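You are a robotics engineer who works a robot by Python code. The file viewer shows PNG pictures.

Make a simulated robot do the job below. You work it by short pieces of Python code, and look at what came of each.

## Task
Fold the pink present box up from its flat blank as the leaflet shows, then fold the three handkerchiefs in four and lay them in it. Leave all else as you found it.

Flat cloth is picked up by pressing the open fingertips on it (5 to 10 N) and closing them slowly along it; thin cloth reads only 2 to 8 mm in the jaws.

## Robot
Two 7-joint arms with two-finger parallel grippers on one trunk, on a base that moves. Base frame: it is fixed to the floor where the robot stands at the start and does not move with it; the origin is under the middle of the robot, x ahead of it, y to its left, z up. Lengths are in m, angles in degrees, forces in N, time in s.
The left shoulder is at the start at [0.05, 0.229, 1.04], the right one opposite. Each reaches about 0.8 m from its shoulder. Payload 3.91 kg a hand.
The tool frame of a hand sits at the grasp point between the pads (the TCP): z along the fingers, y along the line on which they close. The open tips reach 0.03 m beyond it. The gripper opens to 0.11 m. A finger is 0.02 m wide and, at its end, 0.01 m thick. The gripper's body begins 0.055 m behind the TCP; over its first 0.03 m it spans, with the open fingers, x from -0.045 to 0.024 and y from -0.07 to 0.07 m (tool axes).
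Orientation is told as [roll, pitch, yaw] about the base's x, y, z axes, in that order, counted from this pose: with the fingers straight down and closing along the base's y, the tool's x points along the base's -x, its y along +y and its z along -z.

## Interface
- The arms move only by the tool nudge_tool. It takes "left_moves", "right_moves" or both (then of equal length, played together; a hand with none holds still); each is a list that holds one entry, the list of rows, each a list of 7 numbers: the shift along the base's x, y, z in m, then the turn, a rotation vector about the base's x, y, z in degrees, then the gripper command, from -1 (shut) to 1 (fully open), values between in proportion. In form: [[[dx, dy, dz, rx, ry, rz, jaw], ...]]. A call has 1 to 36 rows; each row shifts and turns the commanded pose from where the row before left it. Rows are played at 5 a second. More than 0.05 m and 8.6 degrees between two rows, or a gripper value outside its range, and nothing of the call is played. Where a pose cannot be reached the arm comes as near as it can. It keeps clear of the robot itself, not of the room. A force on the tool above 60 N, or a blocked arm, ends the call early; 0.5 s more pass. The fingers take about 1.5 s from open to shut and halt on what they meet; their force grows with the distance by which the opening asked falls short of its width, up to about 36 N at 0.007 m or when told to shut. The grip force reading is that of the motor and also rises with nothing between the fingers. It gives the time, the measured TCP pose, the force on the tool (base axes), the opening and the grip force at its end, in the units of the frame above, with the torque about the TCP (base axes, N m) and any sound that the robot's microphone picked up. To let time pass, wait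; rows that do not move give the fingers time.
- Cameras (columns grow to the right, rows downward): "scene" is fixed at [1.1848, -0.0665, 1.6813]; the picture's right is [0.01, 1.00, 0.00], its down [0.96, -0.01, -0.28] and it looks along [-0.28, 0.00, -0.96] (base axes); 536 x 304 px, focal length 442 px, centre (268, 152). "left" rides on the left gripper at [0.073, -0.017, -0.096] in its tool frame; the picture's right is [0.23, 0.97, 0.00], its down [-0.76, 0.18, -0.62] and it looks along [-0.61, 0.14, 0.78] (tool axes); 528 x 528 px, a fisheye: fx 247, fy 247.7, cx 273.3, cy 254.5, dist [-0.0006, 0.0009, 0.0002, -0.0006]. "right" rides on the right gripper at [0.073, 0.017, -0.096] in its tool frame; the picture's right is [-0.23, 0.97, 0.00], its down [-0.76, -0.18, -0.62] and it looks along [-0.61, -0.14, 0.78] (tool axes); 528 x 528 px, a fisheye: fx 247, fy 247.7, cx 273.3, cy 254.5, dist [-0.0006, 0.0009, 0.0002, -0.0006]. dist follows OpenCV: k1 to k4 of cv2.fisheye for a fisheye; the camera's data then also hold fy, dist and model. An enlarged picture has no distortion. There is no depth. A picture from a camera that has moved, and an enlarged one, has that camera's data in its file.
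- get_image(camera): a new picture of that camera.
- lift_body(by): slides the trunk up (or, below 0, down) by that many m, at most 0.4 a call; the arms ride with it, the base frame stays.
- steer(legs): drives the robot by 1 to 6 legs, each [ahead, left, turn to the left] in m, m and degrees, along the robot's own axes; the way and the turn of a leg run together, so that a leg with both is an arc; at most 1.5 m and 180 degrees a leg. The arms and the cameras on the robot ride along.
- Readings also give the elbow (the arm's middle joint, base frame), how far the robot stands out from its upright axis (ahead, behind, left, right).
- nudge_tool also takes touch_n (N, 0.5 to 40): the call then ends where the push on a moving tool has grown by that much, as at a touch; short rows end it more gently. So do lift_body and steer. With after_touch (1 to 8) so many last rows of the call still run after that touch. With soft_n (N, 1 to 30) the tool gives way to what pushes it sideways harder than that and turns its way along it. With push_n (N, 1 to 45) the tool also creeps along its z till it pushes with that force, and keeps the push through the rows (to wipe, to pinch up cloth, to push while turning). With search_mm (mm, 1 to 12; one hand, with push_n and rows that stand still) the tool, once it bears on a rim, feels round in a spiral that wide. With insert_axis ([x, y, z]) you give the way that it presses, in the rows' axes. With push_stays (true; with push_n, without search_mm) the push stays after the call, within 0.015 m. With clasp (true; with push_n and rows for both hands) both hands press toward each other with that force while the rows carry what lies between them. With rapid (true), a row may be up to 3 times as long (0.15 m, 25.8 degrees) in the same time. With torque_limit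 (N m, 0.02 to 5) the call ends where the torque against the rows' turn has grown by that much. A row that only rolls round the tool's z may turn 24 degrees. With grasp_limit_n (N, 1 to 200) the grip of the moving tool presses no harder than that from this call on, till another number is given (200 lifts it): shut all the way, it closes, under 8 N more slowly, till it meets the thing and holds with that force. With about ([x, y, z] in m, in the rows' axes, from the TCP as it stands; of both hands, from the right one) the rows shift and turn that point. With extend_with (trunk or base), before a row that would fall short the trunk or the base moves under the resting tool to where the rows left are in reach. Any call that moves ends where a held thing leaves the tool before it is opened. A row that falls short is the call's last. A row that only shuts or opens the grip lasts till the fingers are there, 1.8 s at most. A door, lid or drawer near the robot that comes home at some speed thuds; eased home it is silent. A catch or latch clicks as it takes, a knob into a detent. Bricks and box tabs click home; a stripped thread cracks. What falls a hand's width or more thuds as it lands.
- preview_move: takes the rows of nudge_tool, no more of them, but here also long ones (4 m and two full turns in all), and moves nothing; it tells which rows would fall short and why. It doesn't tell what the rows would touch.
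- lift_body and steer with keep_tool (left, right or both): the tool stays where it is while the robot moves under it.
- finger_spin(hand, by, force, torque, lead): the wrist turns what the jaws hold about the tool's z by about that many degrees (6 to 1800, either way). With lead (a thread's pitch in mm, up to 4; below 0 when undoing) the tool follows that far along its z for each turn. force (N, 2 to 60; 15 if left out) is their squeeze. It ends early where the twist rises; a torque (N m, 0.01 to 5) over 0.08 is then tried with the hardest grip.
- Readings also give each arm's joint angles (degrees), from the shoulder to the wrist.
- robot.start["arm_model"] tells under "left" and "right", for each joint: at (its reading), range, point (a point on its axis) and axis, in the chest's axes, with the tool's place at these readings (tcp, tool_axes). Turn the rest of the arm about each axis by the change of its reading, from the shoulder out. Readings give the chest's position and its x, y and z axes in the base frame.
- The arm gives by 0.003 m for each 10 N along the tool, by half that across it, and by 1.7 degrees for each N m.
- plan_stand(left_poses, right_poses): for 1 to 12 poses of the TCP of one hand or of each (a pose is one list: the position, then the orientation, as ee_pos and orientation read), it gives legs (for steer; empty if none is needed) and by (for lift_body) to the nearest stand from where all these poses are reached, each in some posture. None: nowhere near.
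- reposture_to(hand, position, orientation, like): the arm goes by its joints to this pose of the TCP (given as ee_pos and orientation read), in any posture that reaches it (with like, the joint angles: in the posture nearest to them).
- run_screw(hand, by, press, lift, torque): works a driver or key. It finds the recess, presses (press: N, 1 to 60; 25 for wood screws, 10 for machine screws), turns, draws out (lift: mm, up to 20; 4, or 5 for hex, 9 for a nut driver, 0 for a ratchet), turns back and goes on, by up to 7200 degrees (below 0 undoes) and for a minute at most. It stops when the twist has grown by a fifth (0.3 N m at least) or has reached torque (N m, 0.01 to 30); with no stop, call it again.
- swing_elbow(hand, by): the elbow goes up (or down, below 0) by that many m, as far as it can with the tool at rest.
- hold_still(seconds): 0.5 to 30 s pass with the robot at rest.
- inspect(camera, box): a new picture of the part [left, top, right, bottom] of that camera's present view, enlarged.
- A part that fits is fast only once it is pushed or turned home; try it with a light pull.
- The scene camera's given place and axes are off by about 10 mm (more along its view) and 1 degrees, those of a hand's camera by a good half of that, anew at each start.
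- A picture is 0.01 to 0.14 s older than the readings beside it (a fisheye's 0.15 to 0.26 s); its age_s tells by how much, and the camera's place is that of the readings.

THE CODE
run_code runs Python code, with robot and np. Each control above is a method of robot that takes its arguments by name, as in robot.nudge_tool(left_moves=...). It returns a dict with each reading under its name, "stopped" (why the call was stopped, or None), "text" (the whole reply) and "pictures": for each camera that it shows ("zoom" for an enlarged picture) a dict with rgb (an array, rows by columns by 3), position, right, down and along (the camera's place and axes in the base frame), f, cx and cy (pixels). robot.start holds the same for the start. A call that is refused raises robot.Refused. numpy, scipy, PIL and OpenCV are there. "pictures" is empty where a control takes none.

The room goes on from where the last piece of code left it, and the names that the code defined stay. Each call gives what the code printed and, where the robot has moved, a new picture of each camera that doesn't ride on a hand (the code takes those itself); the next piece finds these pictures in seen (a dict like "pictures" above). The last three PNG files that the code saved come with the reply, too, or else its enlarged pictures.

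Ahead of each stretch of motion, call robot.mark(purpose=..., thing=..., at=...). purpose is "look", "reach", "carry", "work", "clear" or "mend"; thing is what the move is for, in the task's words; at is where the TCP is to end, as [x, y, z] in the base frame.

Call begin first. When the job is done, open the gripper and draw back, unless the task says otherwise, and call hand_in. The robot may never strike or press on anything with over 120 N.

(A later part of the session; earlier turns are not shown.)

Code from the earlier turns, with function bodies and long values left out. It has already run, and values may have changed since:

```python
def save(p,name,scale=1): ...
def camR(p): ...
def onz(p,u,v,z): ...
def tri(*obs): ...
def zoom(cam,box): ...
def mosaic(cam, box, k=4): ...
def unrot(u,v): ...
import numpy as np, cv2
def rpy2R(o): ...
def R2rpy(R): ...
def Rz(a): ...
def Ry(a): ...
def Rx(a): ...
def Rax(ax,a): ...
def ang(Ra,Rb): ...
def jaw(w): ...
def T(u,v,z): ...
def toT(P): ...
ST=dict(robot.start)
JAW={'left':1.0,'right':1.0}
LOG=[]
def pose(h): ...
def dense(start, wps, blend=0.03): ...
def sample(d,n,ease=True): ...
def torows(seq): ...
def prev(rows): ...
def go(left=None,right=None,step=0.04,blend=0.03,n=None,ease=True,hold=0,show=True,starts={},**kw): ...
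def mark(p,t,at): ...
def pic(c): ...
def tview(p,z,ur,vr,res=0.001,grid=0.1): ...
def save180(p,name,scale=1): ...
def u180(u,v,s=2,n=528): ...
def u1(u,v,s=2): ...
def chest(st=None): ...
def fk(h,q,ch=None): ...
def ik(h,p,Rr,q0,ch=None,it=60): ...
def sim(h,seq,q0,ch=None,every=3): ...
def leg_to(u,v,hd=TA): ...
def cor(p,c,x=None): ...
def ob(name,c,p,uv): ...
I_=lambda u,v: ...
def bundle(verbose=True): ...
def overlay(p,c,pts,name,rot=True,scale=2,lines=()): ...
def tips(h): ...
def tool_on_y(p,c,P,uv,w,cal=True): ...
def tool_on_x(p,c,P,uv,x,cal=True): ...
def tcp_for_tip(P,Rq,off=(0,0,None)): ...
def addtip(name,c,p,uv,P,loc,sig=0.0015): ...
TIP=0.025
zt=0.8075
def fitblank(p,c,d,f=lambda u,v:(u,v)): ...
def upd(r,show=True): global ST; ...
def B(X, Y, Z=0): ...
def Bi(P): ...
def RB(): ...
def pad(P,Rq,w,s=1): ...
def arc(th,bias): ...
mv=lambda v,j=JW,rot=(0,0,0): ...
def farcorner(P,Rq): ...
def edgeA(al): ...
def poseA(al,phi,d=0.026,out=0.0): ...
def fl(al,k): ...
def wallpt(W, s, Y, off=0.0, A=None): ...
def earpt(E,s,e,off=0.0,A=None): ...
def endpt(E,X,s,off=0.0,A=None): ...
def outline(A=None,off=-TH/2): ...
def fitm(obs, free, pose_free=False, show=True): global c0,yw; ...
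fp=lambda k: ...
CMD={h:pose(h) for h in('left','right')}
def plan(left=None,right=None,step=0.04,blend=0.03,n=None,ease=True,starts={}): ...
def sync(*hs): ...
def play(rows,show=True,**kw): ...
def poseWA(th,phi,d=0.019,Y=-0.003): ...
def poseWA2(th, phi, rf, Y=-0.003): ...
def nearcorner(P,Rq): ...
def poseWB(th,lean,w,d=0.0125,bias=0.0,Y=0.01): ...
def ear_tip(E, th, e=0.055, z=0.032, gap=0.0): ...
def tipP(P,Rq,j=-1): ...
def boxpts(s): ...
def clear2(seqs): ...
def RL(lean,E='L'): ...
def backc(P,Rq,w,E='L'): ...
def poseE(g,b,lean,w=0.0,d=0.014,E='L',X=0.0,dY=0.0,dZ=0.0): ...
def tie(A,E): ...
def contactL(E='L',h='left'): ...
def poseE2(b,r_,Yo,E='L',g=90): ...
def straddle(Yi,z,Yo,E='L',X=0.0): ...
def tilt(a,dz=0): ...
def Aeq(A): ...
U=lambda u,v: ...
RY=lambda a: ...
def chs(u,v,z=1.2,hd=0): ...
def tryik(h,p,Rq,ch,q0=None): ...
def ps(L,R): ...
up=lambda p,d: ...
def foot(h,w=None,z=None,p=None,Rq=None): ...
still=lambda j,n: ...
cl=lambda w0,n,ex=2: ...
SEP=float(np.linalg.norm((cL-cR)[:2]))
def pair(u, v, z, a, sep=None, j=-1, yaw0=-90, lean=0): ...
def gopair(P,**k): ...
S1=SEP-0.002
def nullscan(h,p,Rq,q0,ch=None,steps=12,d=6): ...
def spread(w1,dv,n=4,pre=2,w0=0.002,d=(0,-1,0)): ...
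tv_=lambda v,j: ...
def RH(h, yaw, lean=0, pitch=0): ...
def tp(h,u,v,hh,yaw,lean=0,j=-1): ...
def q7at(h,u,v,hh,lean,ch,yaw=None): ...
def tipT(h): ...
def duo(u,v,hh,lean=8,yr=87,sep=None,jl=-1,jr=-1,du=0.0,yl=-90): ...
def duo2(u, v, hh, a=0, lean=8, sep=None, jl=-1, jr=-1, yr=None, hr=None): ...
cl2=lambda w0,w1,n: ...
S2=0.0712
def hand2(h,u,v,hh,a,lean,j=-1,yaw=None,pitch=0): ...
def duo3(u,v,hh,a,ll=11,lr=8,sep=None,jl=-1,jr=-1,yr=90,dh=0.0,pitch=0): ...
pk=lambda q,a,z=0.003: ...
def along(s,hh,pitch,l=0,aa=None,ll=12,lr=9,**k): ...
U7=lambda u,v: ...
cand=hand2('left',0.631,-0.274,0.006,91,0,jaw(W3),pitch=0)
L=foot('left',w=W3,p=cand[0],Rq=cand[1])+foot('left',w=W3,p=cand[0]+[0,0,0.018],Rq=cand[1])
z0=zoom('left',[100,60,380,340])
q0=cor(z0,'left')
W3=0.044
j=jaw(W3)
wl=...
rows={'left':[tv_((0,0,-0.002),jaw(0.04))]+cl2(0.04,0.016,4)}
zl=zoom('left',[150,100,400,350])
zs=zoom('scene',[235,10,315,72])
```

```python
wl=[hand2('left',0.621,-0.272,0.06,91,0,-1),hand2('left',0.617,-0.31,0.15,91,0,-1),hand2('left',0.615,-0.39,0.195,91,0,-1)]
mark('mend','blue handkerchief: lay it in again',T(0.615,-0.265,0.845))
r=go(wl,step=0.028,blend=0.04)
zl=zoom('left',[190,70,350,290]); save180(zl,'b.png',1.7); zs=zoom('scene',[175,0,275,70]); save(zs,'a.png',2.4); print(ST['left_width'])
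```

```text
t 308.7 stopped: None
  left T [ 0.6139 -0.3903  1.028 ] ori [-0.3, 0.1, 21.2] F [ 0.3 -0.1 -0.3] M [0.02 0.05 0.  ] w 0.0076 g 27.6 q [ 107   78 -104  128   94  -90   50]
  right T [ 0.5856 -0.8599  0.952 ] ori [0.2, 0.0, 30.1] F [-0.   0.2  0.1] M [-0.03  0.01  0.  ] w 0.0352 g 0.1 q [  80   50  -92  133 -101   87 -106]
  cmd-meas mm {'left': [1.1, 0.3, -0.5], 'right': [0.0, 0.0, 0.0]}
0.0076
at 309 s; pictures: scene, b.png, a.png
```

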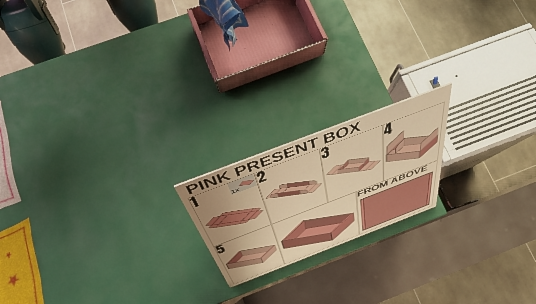

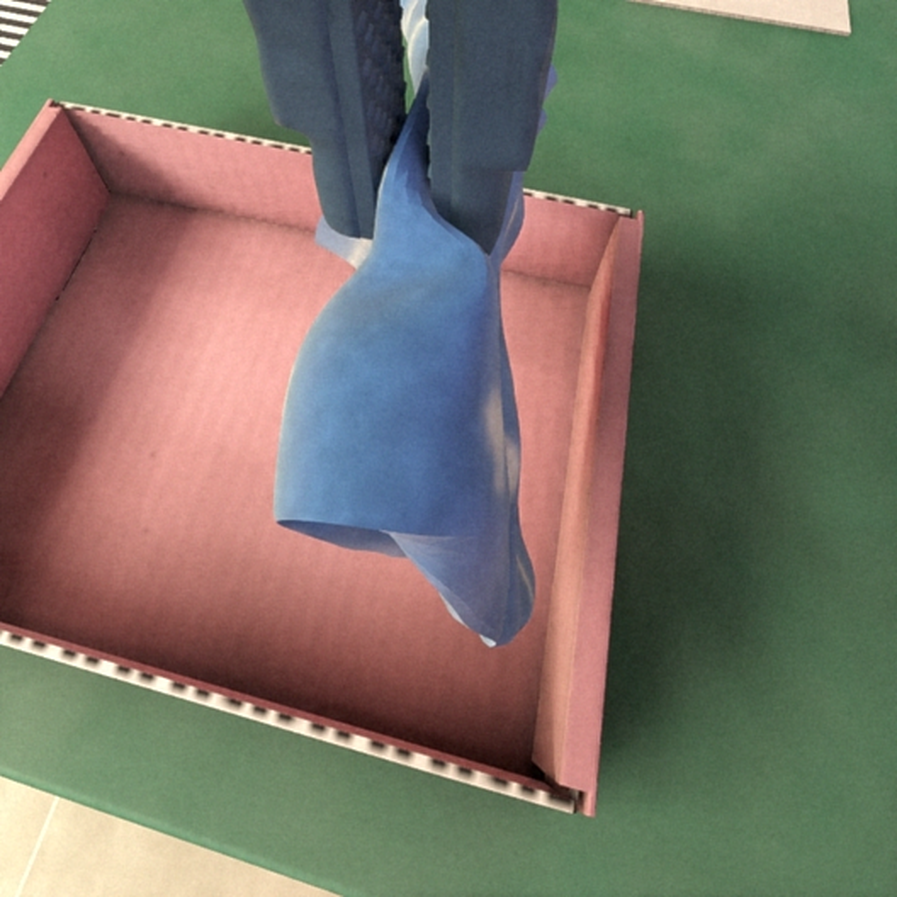

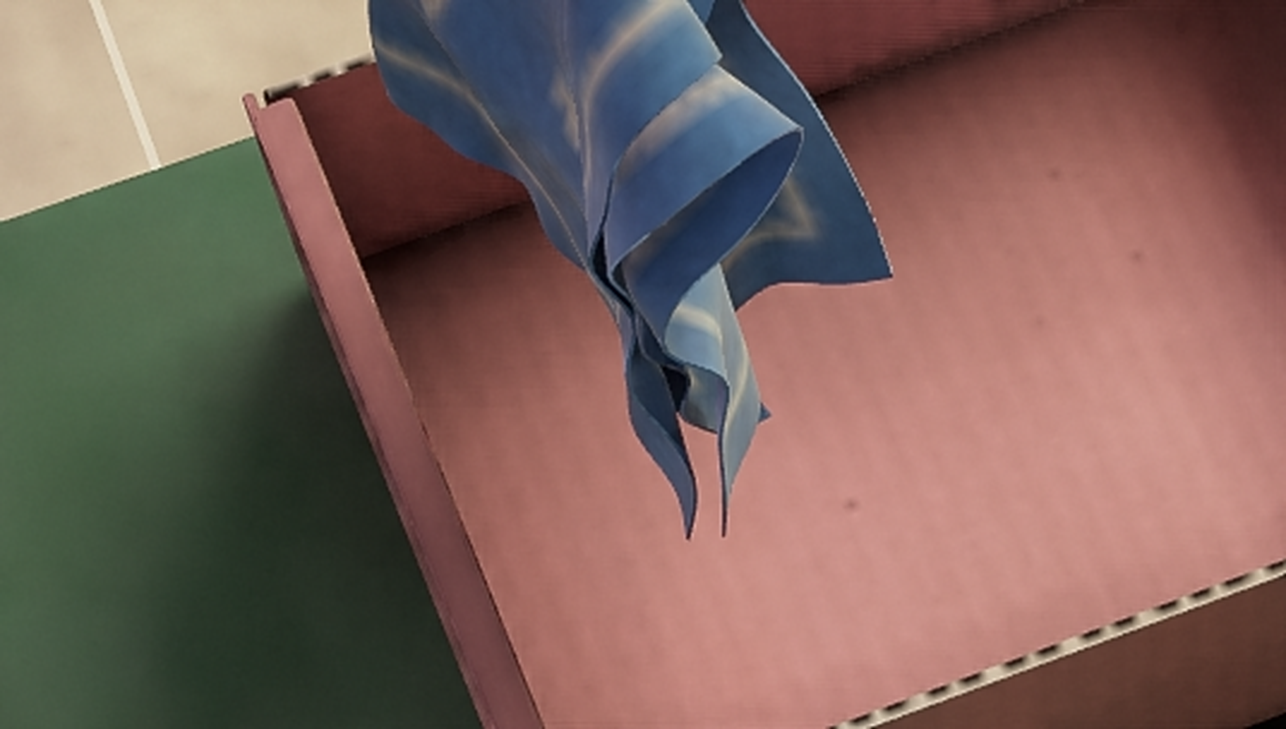

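```python
sc=lambda u,v,s=2.4:((u+.5)/s-.5,(v+.5)/s-.5)
X,e=tri((cor(zs,'scene'),*sc(891,276)),(cor(zl,'left'),*U7(316,241))); print((toT(X)-[0,0,zt]).round(3),e, tipT('left'))
z1=zoom('left',[255,195,315,265]); save180(z1,'b.png',1.8); z2=zoom('scene',[205,0,265,40]); save(z2,'a.png',2.4)
pr=pic('right'); save180(pr,'c.png',2)
```

```text
[ 0.644 -0.349  0.111] [0.001 0.001] [ 0.6139 -0.3905  0.1955]
at 310 s; pictures: b.png, a.png, c.png
```

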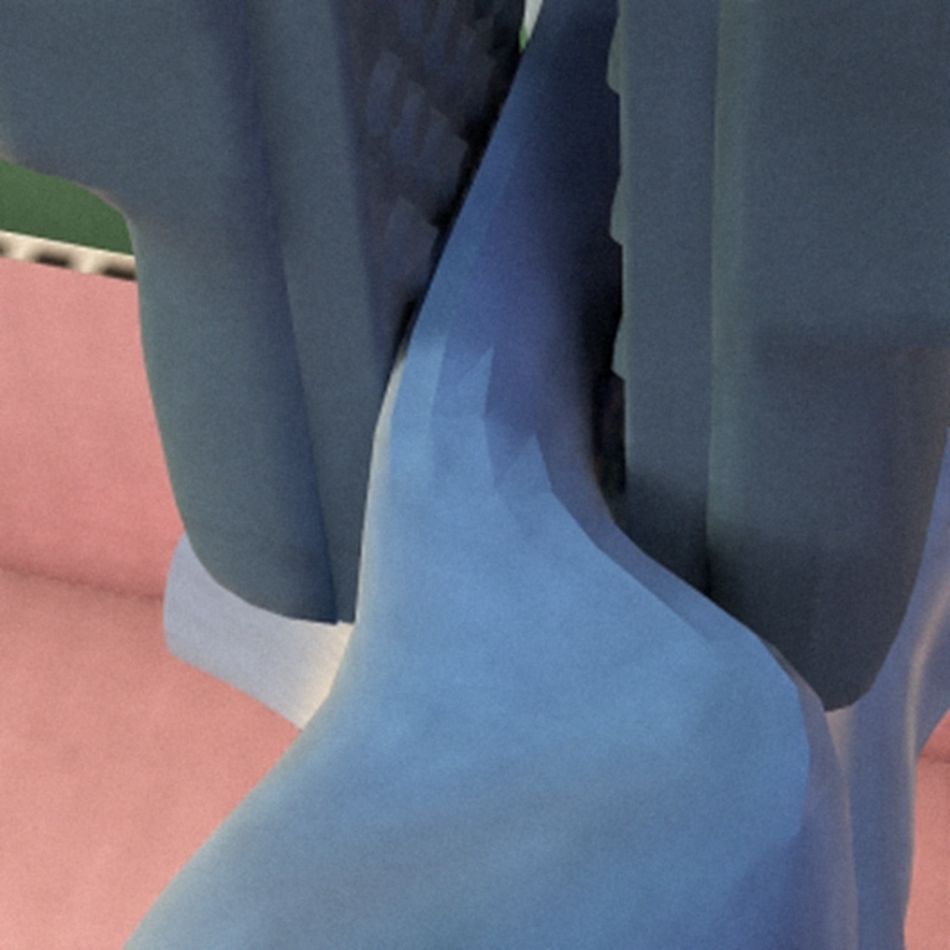

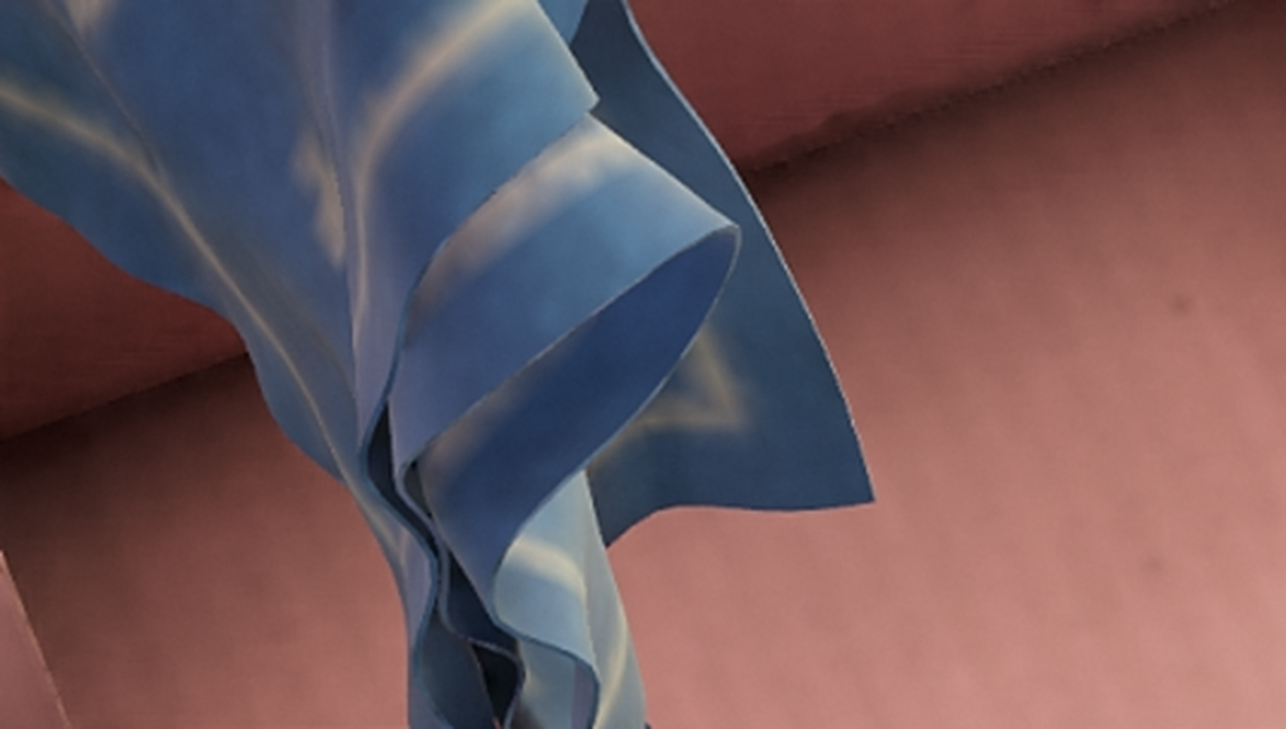

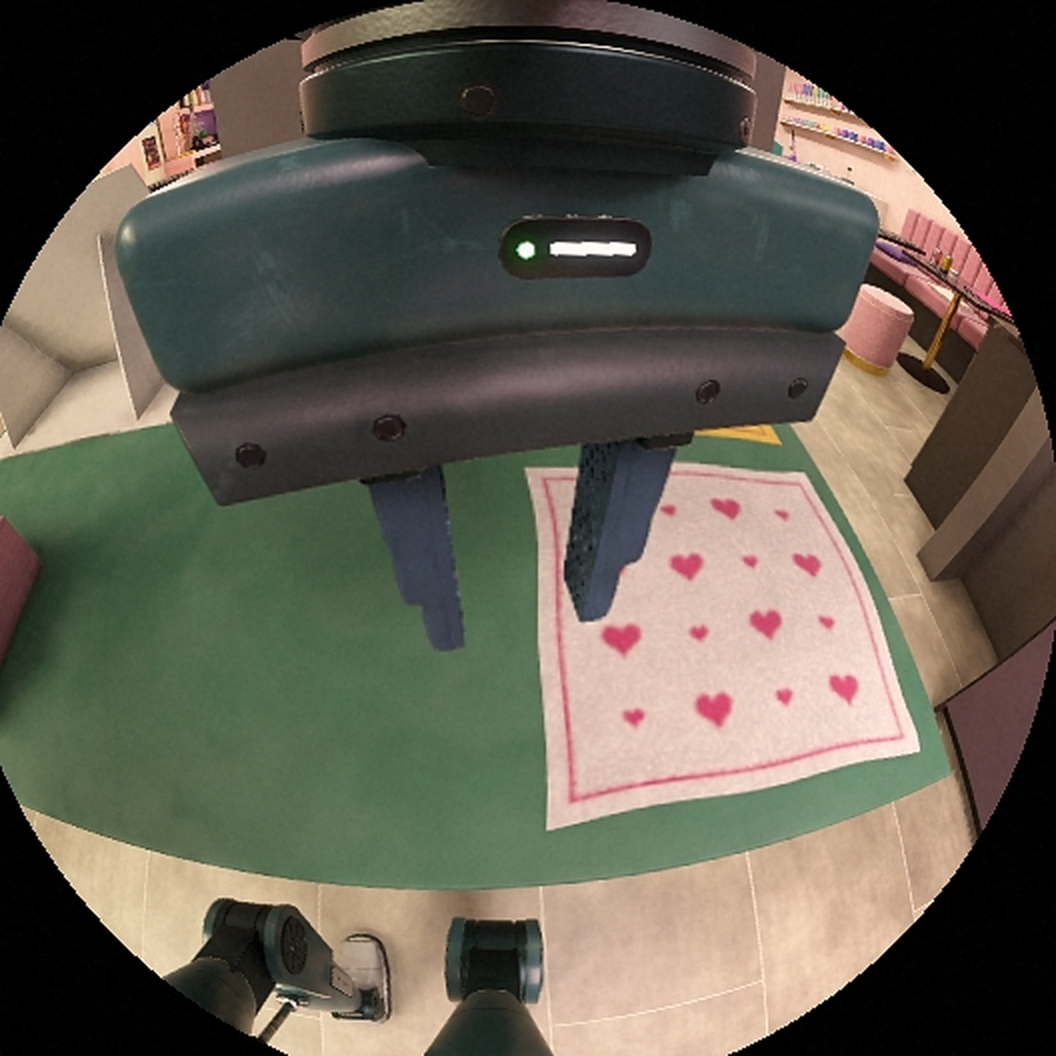

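```python
uc=0.611
wl=[hand2('left',uc,v,hh,91,0,-1,pitch=p) for v,hh,p in((-0.47,0.203,0),(-0.52,0.175,4),(-0.512,0.137,10),(-0.478,0.106,14),(-0.44,0.092,16),(-0.40,0.072,16),(-0.35,0.044,15),(-0.30,0.028,12),(-0.260,0.020,9))]
rows,seqs=plan(wl,step=0.026,blend=0.025); t=prev(rows); print(len(rows['left']),t)
if 'every row' in t:
    mark('mend','blue handkerchief: lay it in again',wl[-1][0])
    r=play(rows)
    zl=zoom('left',[80,60,400,380]); save180(zl,'b.png',1.7); MB=mosaic('scene',[170,0,340,100],6); save(MB,'a.png')
```

```text
20 every row is in reach
t 314.3 stopped: None
  left T [ 0.6104 -0.2567  0.8525] ori [-8.8, 0.3, 21.0] F [ 0.2 -0.6  0.1] M [0.07 0.03 0.01] w 0.0076 g 27.7 q [  82   87 -111  103   92  -60   14]
  right T [ 0.5856 -0.86    0.952 ] ori [0.2, 0.0, 30.1] F [-0.3  0.2 -0.2] M [-0.03 -0.03  0.  ] w 0.0352 g 0.0 q [  80   50  -92  133 -101   87 -106]
  cmd-meas mm {'left': [0.5, 0.6, -0.3], 'right': [-0.1, 0.1, 0.0]}
at 314 s; pictures: scene, b.png, a.png
```

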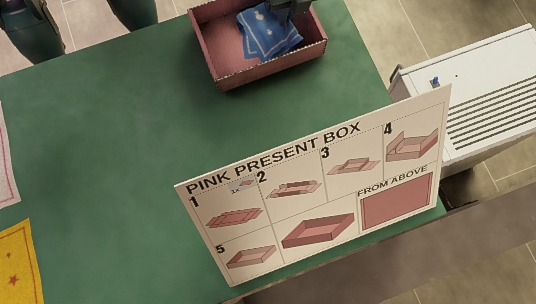

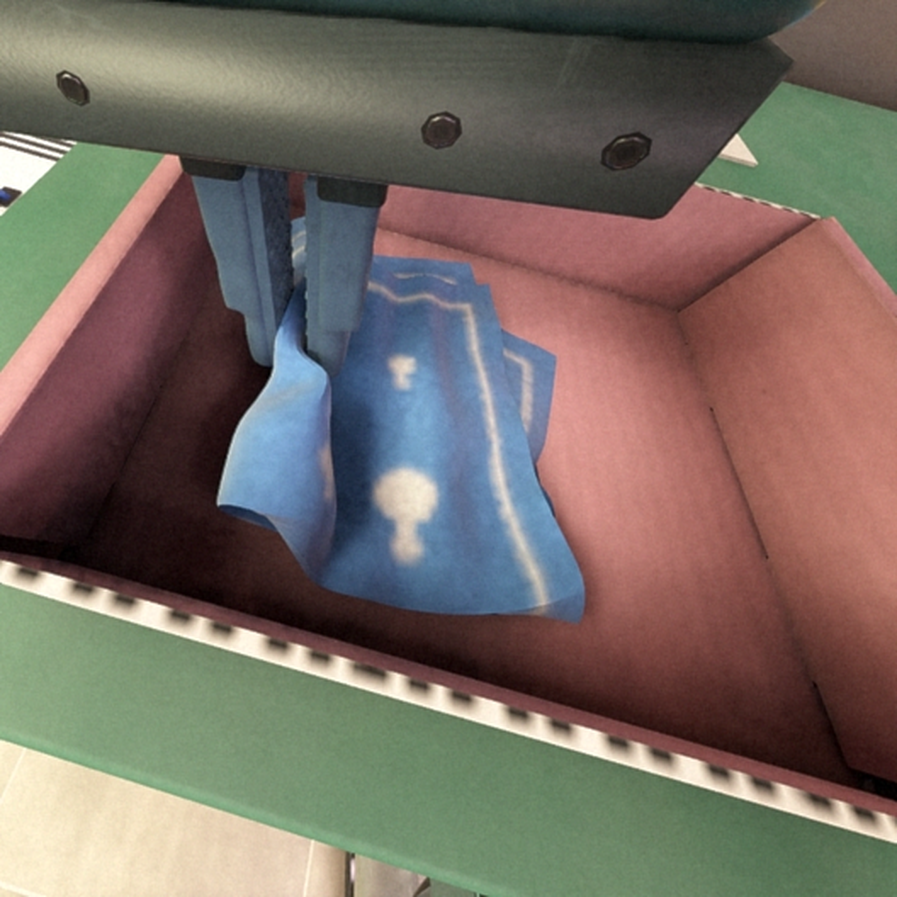

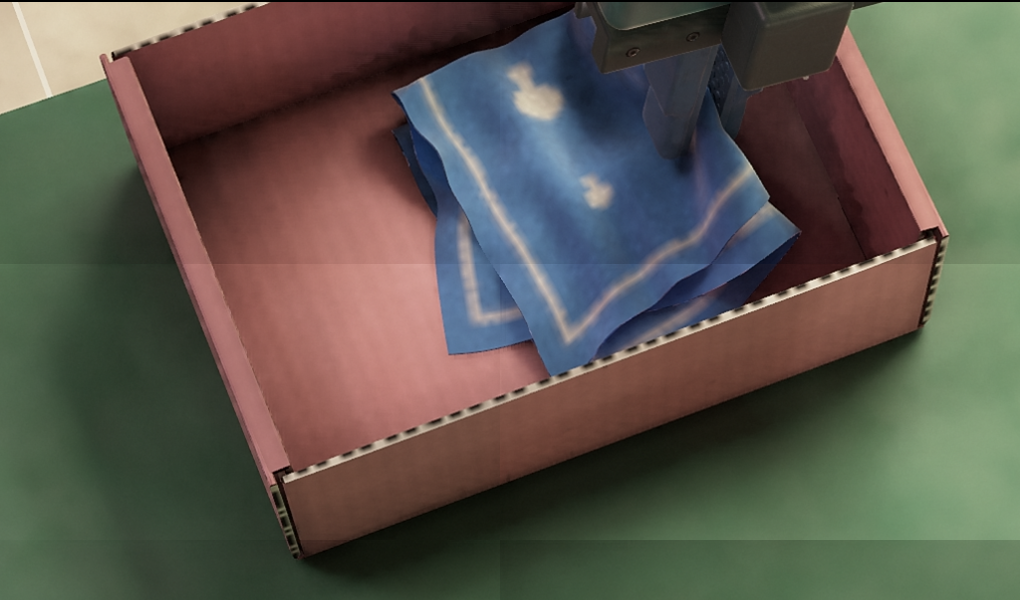

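```python
import inspect as _i
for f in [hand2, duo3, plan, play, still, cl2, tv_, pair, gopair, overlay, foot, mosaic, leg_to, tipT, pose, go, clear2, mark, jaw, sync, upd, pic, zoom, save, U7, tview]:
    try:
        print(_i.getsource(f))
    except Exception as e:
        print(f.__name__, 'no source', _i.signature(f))
print(tipT('left'), tipT('right'), JAW)
```

```text
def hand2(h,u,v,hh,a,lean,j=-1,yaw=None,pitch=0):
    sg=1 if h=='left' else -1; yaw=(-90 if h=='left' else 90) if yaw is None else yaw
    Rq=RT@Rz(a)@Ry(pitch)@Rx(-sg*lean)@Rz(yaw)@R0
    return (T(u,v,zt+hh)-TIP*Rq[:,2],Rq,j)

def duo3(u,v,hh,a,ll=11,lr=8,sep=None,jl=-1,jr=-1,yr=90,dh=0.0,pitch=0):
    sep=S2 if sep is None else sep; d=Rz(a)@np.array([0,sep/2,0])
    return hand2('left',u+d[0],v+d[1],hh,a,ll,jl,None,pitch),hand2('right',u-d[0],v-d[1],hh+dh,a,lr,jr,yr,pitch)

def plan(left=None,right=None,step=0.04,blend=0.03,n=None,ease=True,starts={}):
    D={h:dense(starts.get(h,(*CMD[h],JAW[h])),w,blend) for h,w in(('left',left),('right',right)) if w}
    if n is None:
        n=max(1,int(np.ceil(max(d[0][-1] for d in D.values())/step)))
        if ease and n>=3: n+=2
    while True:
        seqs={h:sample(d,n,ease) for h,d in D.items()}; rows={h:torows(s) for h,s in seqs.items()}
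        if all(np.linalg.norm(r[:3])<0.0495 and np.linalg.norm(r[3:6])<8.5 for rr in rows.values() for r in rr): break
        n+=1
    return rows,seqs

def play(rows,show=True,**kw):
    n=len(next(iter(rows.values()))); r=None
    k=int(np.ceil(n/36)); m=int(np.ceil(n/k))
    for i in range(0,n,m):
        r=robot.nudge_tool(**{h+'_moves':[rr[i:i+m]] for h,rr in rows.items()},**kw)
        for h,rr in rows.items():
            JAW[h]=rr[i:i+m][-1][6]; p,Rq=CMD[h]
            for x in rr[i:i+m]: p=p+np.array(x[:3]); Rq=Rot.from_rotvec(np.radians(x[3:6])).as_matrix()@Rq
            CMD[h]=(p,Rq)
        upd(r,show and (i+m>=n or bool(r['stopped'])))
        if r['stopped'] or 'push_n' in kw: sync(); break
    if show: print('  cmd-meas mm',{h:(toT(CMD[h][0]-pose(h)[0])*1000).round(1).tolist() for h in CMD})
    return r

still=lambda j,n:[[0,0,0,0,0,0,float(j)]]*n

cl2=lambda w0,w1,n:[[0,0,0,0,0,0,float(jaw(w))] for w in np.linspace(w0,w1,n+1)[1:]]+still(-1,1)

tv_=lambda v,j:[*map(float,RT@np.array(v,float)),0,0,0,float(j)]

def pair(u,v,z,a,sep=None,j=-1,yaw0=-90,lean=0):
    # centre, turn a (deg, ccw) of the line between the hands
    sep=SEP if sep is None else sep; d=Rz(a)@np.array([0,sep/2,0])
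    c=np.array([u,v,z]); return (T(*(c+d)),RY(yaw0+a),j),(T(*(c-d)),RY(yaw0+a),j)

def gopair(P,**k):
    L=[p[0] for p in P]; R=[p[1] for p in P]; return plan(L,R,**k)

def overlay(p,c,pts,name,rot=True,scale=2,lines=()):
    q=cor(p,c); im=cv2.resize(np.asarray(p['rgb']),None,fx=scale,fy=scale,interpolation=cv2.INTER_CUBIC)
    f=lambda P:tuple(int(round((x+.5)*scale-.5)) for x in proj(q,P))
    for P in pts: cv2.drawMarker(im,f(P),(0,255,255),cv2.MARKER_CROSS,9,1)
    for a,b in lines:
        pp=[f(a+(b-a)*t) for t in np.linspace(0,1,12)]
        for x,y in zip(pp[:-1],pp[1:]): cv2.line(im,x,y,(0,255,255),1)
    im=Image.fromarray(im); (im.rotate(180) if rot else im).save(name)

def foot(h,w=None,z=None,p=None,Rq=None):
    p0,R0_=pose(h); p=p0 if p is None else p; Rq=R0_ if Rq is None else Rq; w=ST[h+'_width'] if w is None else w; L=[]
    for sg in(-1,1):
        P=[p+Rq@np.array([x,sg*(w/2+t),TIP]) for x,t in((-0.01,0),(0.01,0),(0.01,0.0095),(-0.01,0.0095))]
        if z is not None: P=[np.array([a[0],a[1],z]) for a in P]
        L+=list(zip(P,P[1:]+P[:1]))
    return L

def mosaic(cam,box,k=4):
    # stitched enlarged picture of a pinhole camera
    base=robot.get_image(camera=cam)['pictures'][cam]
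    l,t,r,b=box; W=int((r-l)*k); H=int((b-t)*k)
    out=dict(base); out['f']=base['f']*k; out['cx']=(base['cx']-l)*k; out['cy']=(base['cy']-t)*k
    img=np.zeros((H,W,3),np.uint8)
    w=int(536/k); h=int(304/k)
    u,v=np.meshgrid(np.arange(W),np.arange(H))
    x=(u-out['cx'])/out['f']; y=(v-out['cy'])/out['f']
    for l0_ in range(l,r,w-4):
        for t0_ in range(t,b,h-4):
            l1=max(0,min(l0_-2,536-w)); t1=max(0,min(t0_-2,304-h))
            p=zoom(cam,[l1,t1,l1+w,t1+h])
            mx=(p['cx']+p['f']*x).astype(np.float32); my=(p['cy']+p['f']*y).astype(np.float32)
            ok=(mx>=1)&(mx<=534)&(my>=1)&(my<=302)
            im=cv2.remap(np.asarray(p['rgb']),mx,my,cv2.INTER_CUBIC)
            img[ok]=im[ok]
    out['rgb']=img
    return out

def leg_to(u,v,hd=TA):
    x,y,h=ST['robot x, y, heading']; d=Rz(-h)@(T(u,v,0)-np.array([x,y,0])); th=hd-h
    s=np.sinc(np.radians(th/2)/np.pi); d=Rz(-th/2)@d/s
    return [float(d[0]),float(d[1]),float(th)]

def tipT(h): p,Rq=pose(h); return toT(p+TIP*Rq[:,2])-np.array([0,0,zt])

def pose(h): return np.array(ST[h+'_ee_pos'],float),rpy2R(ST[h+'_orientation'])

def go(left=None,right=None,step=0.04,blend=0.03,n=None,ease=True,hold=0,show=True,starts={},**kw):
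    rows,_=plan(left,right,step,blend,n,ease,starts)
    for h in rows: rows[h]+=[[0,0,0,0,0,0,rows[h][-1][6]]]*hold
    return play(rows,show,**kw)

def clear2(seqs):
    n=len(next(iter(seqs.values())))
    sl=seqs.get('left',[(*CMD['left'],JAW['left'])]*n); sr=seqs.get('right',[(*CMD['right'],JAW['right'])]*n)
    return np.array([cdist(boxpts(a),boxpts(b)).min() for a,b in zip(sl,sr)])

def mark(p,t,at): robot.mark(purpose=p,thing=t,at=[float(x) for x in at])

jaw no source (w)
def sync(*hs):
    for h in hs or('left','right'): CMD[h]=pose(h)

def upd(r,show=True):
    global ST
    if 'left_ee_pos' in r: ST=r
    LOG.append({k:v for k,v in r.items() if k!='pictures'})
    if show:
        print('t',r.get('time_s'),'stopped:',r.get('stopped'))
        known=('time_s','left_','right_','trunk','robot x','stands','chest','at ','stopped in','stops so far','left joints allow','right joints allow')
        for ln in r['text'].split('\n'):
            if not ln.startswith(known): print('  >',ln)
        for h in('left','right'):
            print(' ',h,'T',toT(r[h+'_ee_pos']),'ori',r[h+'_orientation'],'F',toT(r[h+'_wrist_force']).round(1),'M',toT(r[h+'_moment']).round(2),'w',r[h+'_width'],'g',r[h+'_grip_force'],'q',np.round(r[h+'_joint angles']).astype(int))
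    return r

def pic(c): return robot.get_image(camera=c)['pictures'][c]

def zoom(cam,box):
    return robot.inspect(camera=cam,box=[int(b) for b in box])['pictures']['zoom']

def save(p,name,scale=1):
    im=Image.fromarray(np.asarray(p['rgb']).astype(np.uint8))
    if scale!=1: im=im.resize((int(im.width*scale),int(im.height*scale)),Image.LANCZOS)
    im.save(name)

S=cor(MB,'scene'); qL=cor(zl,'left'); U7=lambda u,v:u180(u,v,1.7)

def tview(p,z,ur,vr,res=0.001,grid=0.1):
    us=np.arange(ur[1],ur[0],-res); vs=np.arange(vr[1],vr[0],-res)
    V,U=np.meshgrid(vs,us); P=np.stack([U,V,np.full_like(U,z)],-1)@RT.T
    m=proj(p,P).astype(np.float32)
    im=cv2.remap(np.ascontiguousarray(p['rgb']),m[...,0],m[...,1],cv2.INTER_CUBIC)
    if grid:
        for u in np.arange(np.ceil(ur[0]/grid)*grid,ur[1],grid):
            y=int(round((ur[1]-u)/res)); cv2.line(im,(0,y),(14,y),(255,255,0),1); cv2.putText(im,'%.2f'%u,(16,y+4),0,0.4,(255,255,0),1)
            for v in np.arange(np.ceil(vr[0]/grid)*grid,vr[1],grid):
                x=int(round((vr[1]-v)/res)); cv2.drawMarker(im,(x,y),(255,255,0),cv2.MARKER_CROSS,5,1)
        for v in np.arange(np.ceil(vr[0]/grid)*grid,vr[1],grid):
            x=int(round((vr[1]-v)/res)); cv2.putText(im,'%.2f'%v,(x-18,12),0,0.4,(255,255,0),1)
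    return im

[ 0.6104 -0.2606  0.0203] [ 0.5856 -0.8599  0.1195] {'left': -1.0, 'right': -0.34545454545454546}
at 314 s; pictures: none, as the robot has not moved
```

```python
M=mosaic('scene',[150,20,420,240],3.5); save(M,'m.png')
pl=pic('left'); save(pl,'l.png',1.6)
print(tipT('left'),ST['left_width'])
```

```text
[ 0.6104 -0.2606  0.0203] 0.0076
at 314 s; pictures: m.png, l.png
```

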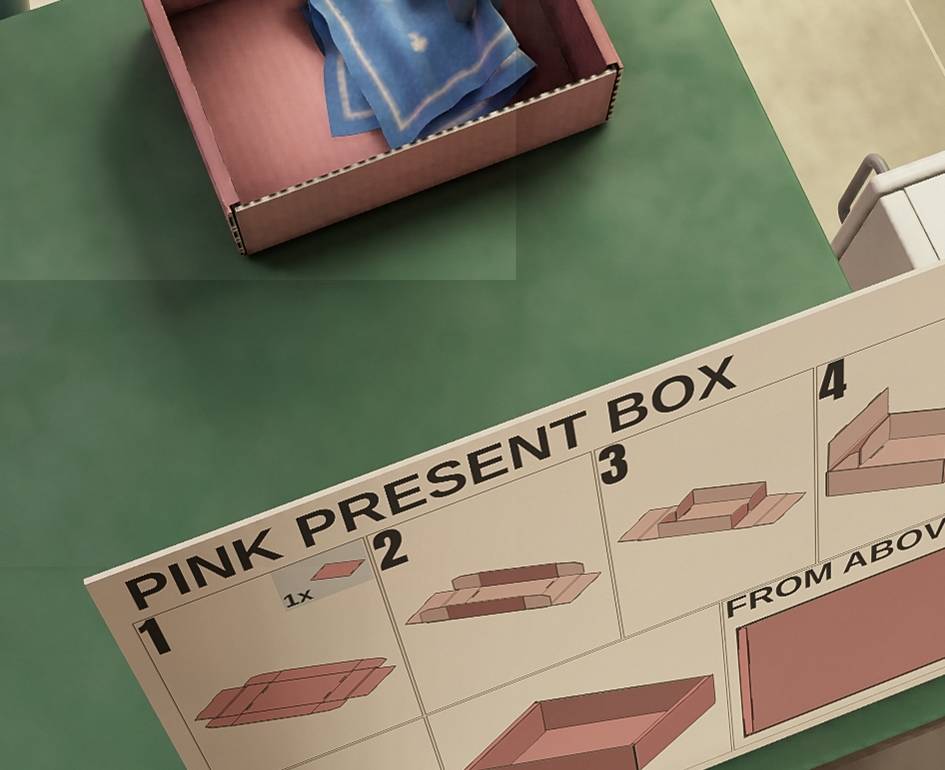

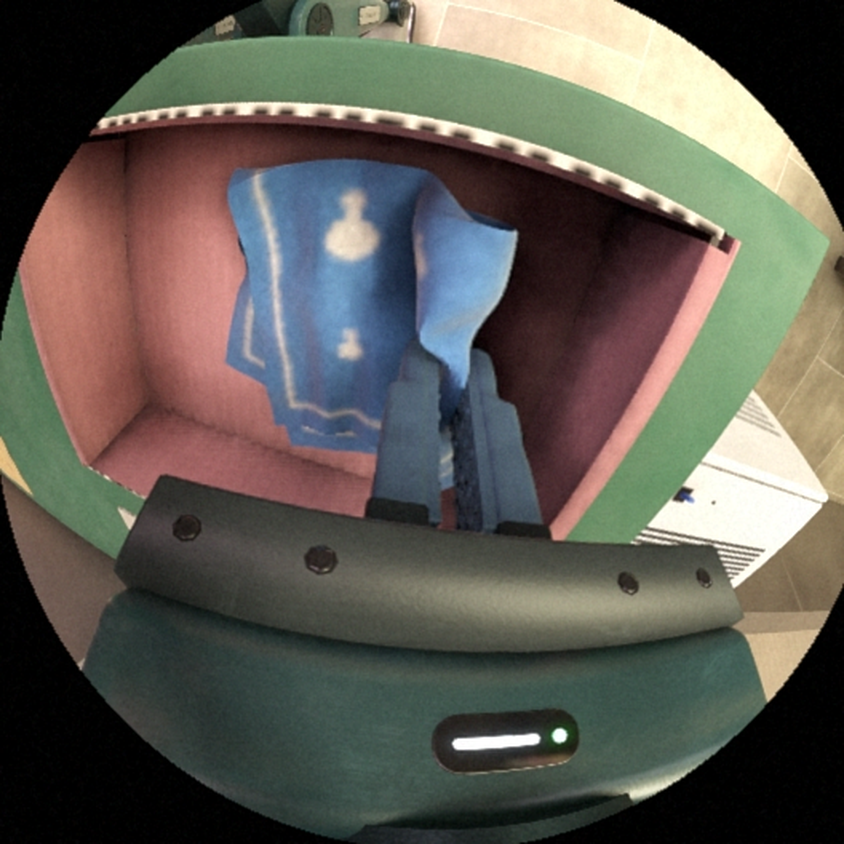

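```python
HL=lambda u,v,h,w,pitch=9,a=91:hand2('left',u,v,h,a,0,jaw(w) if w>0 else -1,pitch=pitch)
W=[HL(0.611,-0.259,0.014,0),HL(0.611,-0.258,0.014,0.012),HL(0.611,-0.256,0.015,0.022),HL(0.611,-0.254,0.016,0.024),HL(0.611,-0.250,0.027,0.024),HL(0.611,-0.248,0.046,0.024,7),HL(0.611,-0.248,0.075,0.024,4),HL(0.611,-0.252,0.11,0.026,2),HL(0.611,-0.262,0.135,0.03,0)]
seq=[(*CMD['left'],JAW['left'])]+W
rows={'left':torows(seq)}
print(np.round(rows['left'],3))
mark('clear','blue handkerchief',W[-1][0])
r=play(rows)
M=mosaic('scene',[150,0,400,120],4); save(M,'m.png')
pl=pic('left'); save(pl,'l.png',1.6)
```

```text
[[-0.     0.001 -0.006 -0.    -0.     0.    -1.   ]
 [-0.     0.001  0.     0.     0.     0.    -0.782]
 [-0.001  0.002  0.001  0.     0.     0.    -0.6  ]
 [-0.001  0.002  0.001  0.     0.     0.    -0.564]
 [-0.001  0.004  0.011  0.     0.     0.    -0.564]
 [-0.     0.001  0.019  1.863  0.727 -0.    -0.564]
 [ 0.    -0.001  0.029  2.795  1.09   0.    -0.564]
 [ 0.002 -0.005  0.035  1.863  0.727 -0.    -0.527]
 [ 0.004 -0.01   0.025  1.863  0.727  0.    -0.455]]
t 317.3 stopped: None
  left T [ 0.6112 -0.2629  0.9677] ori [-0.2, 0.1, 21.1] F [-0.2  0.1  0. ] M [ 0.01 -0.01  0.01] w 0.0304 g 0.0 q [ 90  92 -97 115  87 -83  24]
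  right T [ 0.5856 -0.8599  0.952 ] ori [0.2, 0.0, 30.1] F [-0.2  0.3  0.1] M [-0.03 -0.03  0.  ] w 0.0352 g 0.1 q [  80   50  -92  133 -101   87 -106]
  cmd-meas mm {'left': [-0.2, 0.9, -0.2], 'right': [-0.1, 0.0, 0.0]}
at 317 s; pictures: scene, m.png, l.png
```

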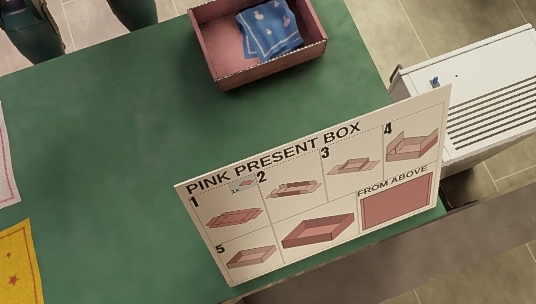

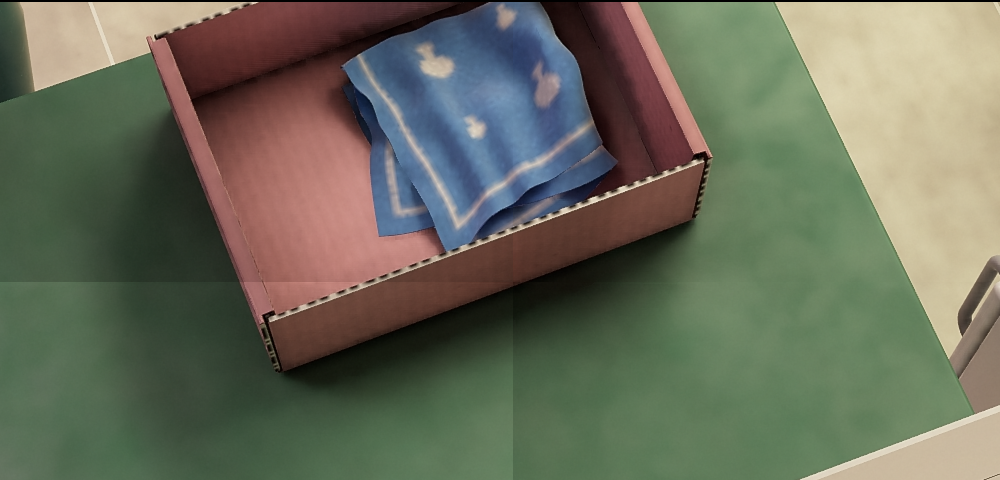

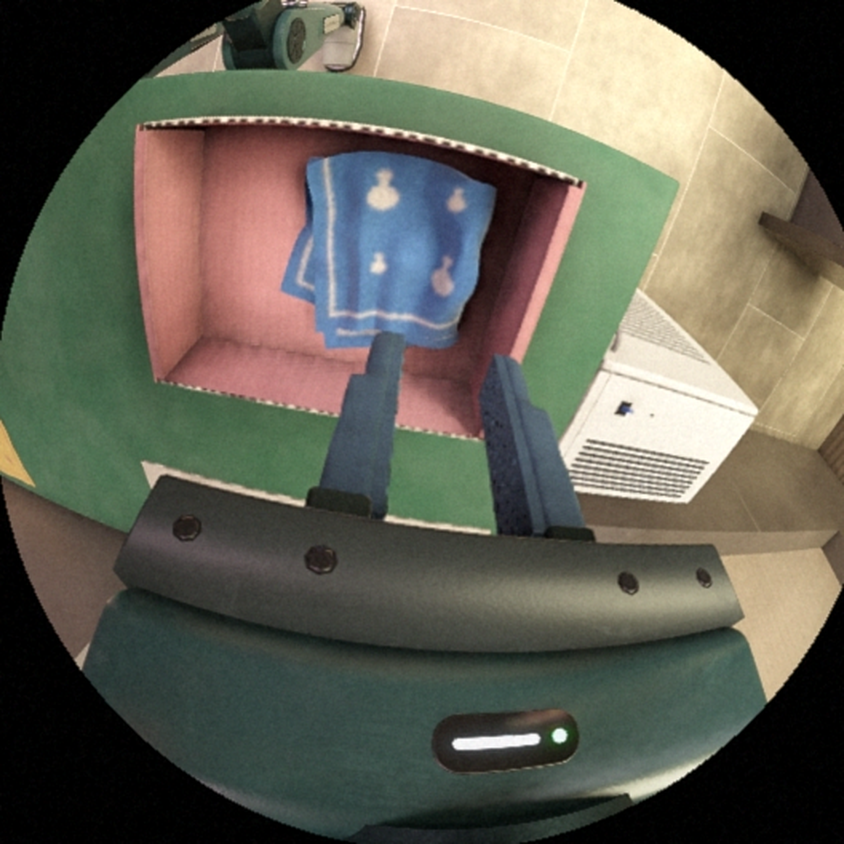

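```python
def tipof(r,h):
    Rq=rpy2R(r[h+'_orientation']); return toT(np.array(r[h+'_ee_pos'])+TIP*Rq[:,2])-np.array([0,0,zt])
for r in LOG:
    if 'left_ee_pos' in r and r['time_s']>205:
        x,y,hd=r['robot x, y, heading']; b=toT([x,y,0])
        print('%.1f'%r['time_s'],'B',b[:2].round(3),'L',tipof(r,'left').round(3),np.round(r['left_orientation']).astype(int),r['left_width'],'| R',tipof(r,'right').round(3),np.round(r['right_orientation']).astype(int),r['right_width'],'q7',round(r['left_joint angles'][6]),round(r['right_joint angles'][6]))
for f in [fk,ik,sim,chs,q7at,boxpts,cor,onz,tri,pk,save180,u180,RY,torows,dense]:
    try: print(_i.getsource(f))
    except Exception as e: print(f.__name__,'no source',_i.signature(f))
print(SEP,S1,S2)
```

```text
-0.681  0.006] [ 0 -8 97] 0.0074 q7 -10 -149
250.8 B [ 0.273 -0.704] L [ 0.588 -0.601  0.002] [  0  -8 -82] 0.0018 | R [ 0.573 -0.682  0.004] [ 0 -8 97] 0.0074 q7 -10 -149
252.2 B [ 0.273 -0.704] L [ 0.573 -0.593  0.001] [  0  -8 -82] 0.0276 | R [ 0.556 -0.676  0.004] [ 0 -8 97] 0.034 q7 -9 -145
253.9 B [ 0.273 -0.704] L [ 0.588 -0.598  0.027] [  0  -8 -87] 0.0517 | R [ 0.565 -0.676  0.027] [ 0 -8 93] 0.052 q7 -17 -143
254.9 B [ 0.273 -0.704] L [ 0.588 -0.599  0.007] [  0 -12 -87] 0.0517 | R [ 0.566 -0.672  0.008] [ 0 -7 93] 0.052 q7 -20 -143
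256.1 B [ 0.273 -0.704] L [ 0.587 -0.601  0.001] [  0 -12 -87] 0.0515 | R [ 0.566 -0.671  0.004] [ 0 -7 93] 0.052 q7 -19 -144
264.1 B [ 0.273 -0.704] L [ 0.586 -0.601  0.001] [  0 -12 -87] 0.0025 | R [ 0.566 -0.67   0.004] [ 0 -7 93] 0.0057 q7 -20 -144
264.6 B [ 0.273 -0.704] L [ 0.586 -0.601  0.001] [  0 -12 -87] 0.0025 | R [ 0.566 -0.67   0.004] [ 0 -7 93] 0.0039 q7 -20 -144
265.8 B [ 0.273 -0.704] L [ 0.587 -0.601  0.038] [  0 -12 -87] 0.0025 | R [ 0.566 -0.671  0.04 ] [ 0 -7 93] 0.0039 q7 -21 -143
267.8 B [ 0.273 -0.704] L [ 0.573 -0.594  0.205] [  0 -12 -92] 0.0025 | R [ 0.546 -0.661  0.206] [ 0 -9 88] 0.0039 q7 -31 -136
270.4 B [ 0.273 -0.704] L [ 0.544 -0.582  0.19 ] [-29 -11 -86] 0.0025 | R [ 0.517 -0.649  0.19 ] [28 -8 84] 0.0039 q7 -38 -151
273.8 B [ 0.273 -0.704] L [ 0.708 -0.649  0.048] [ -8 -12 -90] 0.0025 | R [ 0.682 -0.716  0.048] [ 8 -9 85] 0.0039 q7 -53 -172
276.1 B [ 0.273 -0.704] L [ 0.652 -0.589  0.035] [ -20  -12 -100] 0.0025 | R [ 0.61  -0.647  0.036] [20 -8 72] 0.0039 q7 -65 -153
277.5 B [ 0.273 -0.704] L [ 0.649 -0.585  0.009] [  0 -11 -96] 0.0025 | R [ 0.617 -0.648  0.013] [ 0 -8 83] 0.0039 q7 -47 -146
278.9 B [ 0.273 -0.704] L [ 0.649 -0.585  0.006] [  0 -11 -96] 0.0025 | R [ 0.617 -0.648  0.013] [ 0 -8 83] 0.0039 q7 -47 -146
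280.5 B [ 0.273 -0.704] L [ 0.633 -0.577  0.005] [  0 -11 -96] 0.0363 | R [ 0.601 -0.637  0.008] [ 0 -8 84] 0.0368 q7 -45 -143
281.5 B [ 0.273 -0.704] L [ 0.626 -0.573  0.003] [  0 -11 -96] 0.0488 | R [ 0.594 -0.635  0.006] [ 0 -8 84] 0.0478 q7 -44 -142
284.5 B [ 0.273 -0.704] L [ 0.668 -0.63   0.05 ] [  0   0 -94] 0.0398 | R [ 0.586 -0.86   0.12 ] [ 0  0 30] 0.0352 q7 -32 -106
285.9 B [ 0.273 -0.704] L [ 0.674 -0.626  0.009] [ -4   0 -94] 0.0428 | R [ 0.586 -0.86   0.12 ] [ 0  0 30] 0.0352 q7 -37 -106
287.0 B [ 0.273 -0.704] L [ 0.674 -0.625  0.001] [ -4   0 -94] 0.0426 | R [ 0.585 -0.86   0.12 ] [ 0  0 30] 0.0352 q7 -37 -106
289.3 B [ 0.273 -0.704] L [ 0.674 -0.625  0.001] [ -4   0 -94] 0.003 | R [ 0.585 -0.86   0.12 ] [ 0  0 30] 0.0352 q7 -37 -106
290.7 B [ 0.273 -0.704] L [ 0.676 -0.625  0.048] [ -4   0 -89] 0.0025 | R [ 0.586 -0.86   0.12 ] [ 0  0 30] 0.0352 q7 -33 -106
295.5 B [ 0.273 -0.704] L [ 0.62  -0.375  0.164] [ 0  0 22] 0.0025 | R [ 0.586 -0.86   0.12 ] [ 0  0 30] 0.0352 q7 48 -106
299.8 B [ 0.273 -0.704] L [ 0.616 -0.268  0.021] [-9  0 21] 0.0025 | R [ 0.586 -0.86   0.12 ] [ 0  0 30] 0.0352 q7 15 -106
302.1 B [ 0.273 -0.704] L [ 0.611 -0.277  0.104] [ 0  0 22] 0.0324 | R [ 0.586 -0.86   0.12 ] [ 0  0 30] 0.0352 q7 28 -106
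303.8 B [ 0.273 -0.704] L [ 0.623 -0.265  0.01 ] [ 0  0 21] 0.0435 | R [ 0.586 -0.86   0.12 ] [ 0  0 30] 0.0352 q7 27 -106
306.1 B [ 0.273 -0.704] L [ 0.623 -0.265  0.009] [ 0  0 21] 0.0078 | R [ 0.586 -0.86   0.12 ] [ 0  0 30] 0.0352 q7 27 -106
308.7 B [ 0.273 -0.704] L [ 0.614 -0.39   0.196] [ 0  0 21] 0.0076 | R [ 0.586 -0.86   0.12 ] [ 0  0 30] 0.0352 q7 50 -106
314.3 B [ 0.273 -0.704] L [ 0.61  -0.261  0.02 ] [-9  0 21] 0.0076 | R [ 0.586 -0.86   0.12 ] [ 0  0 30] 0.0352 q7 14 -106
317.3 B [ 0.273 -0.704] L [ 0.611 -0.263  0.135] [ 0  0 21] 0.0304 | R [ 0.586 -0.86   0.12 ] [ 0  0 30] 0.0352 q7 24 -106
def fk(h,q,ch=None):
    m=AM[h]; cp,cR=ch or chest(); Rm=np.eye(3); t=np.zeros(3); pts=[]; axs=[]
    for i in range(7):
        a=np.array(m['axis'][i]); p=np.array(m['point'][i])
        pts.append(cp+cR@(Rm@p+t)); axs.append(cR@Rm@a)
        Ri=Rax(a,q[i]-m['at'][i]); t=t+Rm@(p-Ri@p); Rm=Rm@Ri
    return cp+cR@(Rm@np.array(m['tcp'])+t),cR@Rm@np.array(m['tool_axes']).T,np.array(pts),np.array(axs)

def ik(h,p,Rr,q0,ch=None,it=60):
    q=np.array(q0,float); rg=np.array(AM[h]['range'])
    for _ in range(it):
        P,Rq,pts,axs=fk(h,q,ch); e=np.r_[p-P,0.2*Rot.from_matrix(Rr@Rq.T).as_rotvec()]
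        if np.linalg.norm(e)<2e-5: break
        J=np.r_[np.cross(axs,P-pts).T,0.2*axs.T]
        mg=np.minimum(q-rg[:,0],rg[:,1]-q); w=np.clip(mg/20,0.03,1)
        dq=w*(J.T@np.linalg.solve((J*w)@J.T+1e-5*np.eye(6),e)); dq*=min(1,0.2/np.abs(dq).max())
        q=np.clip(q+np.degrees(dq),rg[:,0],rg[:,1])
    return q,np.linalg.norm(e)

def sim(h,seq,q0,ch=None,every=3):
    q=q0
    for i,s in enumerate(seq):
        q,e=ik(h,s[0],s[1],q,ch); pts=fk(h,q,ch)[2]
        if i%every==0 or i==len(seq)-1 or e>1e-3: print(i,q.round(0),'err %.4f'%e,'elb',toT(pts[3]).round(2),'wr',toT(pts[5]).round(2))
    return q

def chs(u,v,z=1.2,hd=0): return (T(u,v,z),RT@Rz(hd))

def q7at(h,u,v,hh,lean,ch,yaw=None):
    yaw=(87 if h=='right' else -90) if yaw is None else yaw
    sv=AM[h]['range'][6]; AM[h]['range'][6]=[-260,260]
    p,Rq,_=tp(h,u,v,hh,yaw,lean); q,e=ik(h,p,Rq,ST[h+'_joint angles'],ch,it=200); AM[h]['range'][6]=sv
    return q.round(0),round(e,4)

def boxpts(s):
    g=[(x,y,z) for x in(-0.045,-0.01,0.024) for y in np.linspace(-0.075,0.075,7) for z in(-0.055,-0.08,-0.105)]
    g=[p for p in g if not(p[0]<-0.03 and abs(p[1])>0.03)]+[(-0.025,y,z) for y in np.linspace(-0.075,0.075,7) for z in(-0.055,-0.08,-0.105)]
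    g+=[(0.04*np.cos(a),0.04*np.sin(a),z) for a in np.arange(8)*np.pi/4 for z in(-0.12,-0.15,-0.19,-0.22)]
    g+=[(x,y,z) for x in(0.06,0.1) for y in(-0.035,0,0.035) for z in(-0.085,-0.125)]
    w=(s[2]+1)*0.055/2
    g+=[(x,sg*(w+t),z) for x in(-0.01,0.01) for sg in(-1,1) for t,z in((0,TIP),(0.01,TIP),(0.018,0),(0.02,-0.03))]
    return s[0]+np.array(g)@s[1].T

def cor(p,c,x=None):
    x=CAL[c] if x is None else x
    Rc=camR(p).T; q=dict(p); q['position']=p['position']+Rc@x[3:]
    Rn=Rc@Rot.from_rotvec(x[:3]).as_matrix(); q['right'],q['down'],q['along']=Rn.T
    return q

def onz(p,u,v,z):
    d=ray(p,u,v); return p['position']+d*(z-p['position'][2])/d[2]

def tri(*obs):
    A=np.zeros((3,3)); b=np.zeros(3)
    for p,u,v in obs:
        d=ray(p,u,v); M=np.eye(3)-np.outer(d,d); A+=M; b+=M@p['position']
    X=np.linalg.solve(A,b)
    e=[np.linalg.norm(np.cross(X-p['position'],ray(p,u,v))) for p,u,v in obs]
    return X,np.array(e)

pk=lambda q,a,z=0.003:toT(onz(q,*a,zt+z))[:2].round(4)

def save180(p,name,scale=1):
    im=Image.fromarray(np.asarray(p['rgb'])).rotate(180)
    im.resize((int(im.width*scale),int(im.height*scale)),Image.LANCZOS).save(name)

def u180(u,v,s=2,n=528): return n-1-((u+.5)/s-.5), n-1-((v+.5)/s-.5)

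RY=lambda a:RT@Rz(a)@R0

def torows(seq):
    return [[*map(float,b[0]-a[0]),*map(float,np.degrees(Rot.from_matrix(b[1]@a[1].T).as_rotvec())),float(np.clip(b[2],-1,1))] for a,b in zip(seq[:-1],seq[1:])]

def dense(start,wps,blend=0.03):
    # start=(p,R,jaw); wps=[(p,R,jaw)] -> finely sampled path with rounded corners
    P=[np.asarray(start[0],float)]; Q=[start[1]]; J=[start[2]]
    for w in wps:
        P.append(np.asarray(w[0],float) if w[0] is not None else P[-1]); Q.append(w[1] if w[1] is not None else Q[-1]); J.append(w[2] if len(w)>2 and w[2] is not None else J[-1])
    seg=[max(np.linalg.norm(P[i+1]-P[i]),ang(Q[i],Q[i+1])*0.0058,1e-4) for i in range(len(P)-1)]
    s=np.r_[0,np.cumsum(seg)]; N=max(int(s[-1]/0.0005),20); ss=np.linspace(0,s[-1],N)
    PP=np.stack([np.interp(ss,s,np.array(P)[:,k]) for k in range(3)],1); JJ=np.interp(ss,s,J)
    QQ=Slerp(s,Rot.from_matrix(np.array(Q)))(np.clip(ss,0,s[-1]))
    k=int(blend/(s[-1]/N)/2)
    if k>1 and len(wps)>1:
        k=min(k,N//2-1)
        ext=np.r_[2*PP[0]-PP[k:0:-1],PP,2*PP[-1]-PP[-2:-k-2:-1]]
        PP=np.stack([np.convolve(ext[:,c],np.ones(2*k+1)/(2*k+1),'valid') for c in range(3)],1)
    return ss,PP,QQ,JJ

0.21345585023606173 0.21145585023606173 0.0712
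at 317 s; pictures: none, as the robot has not moved
```

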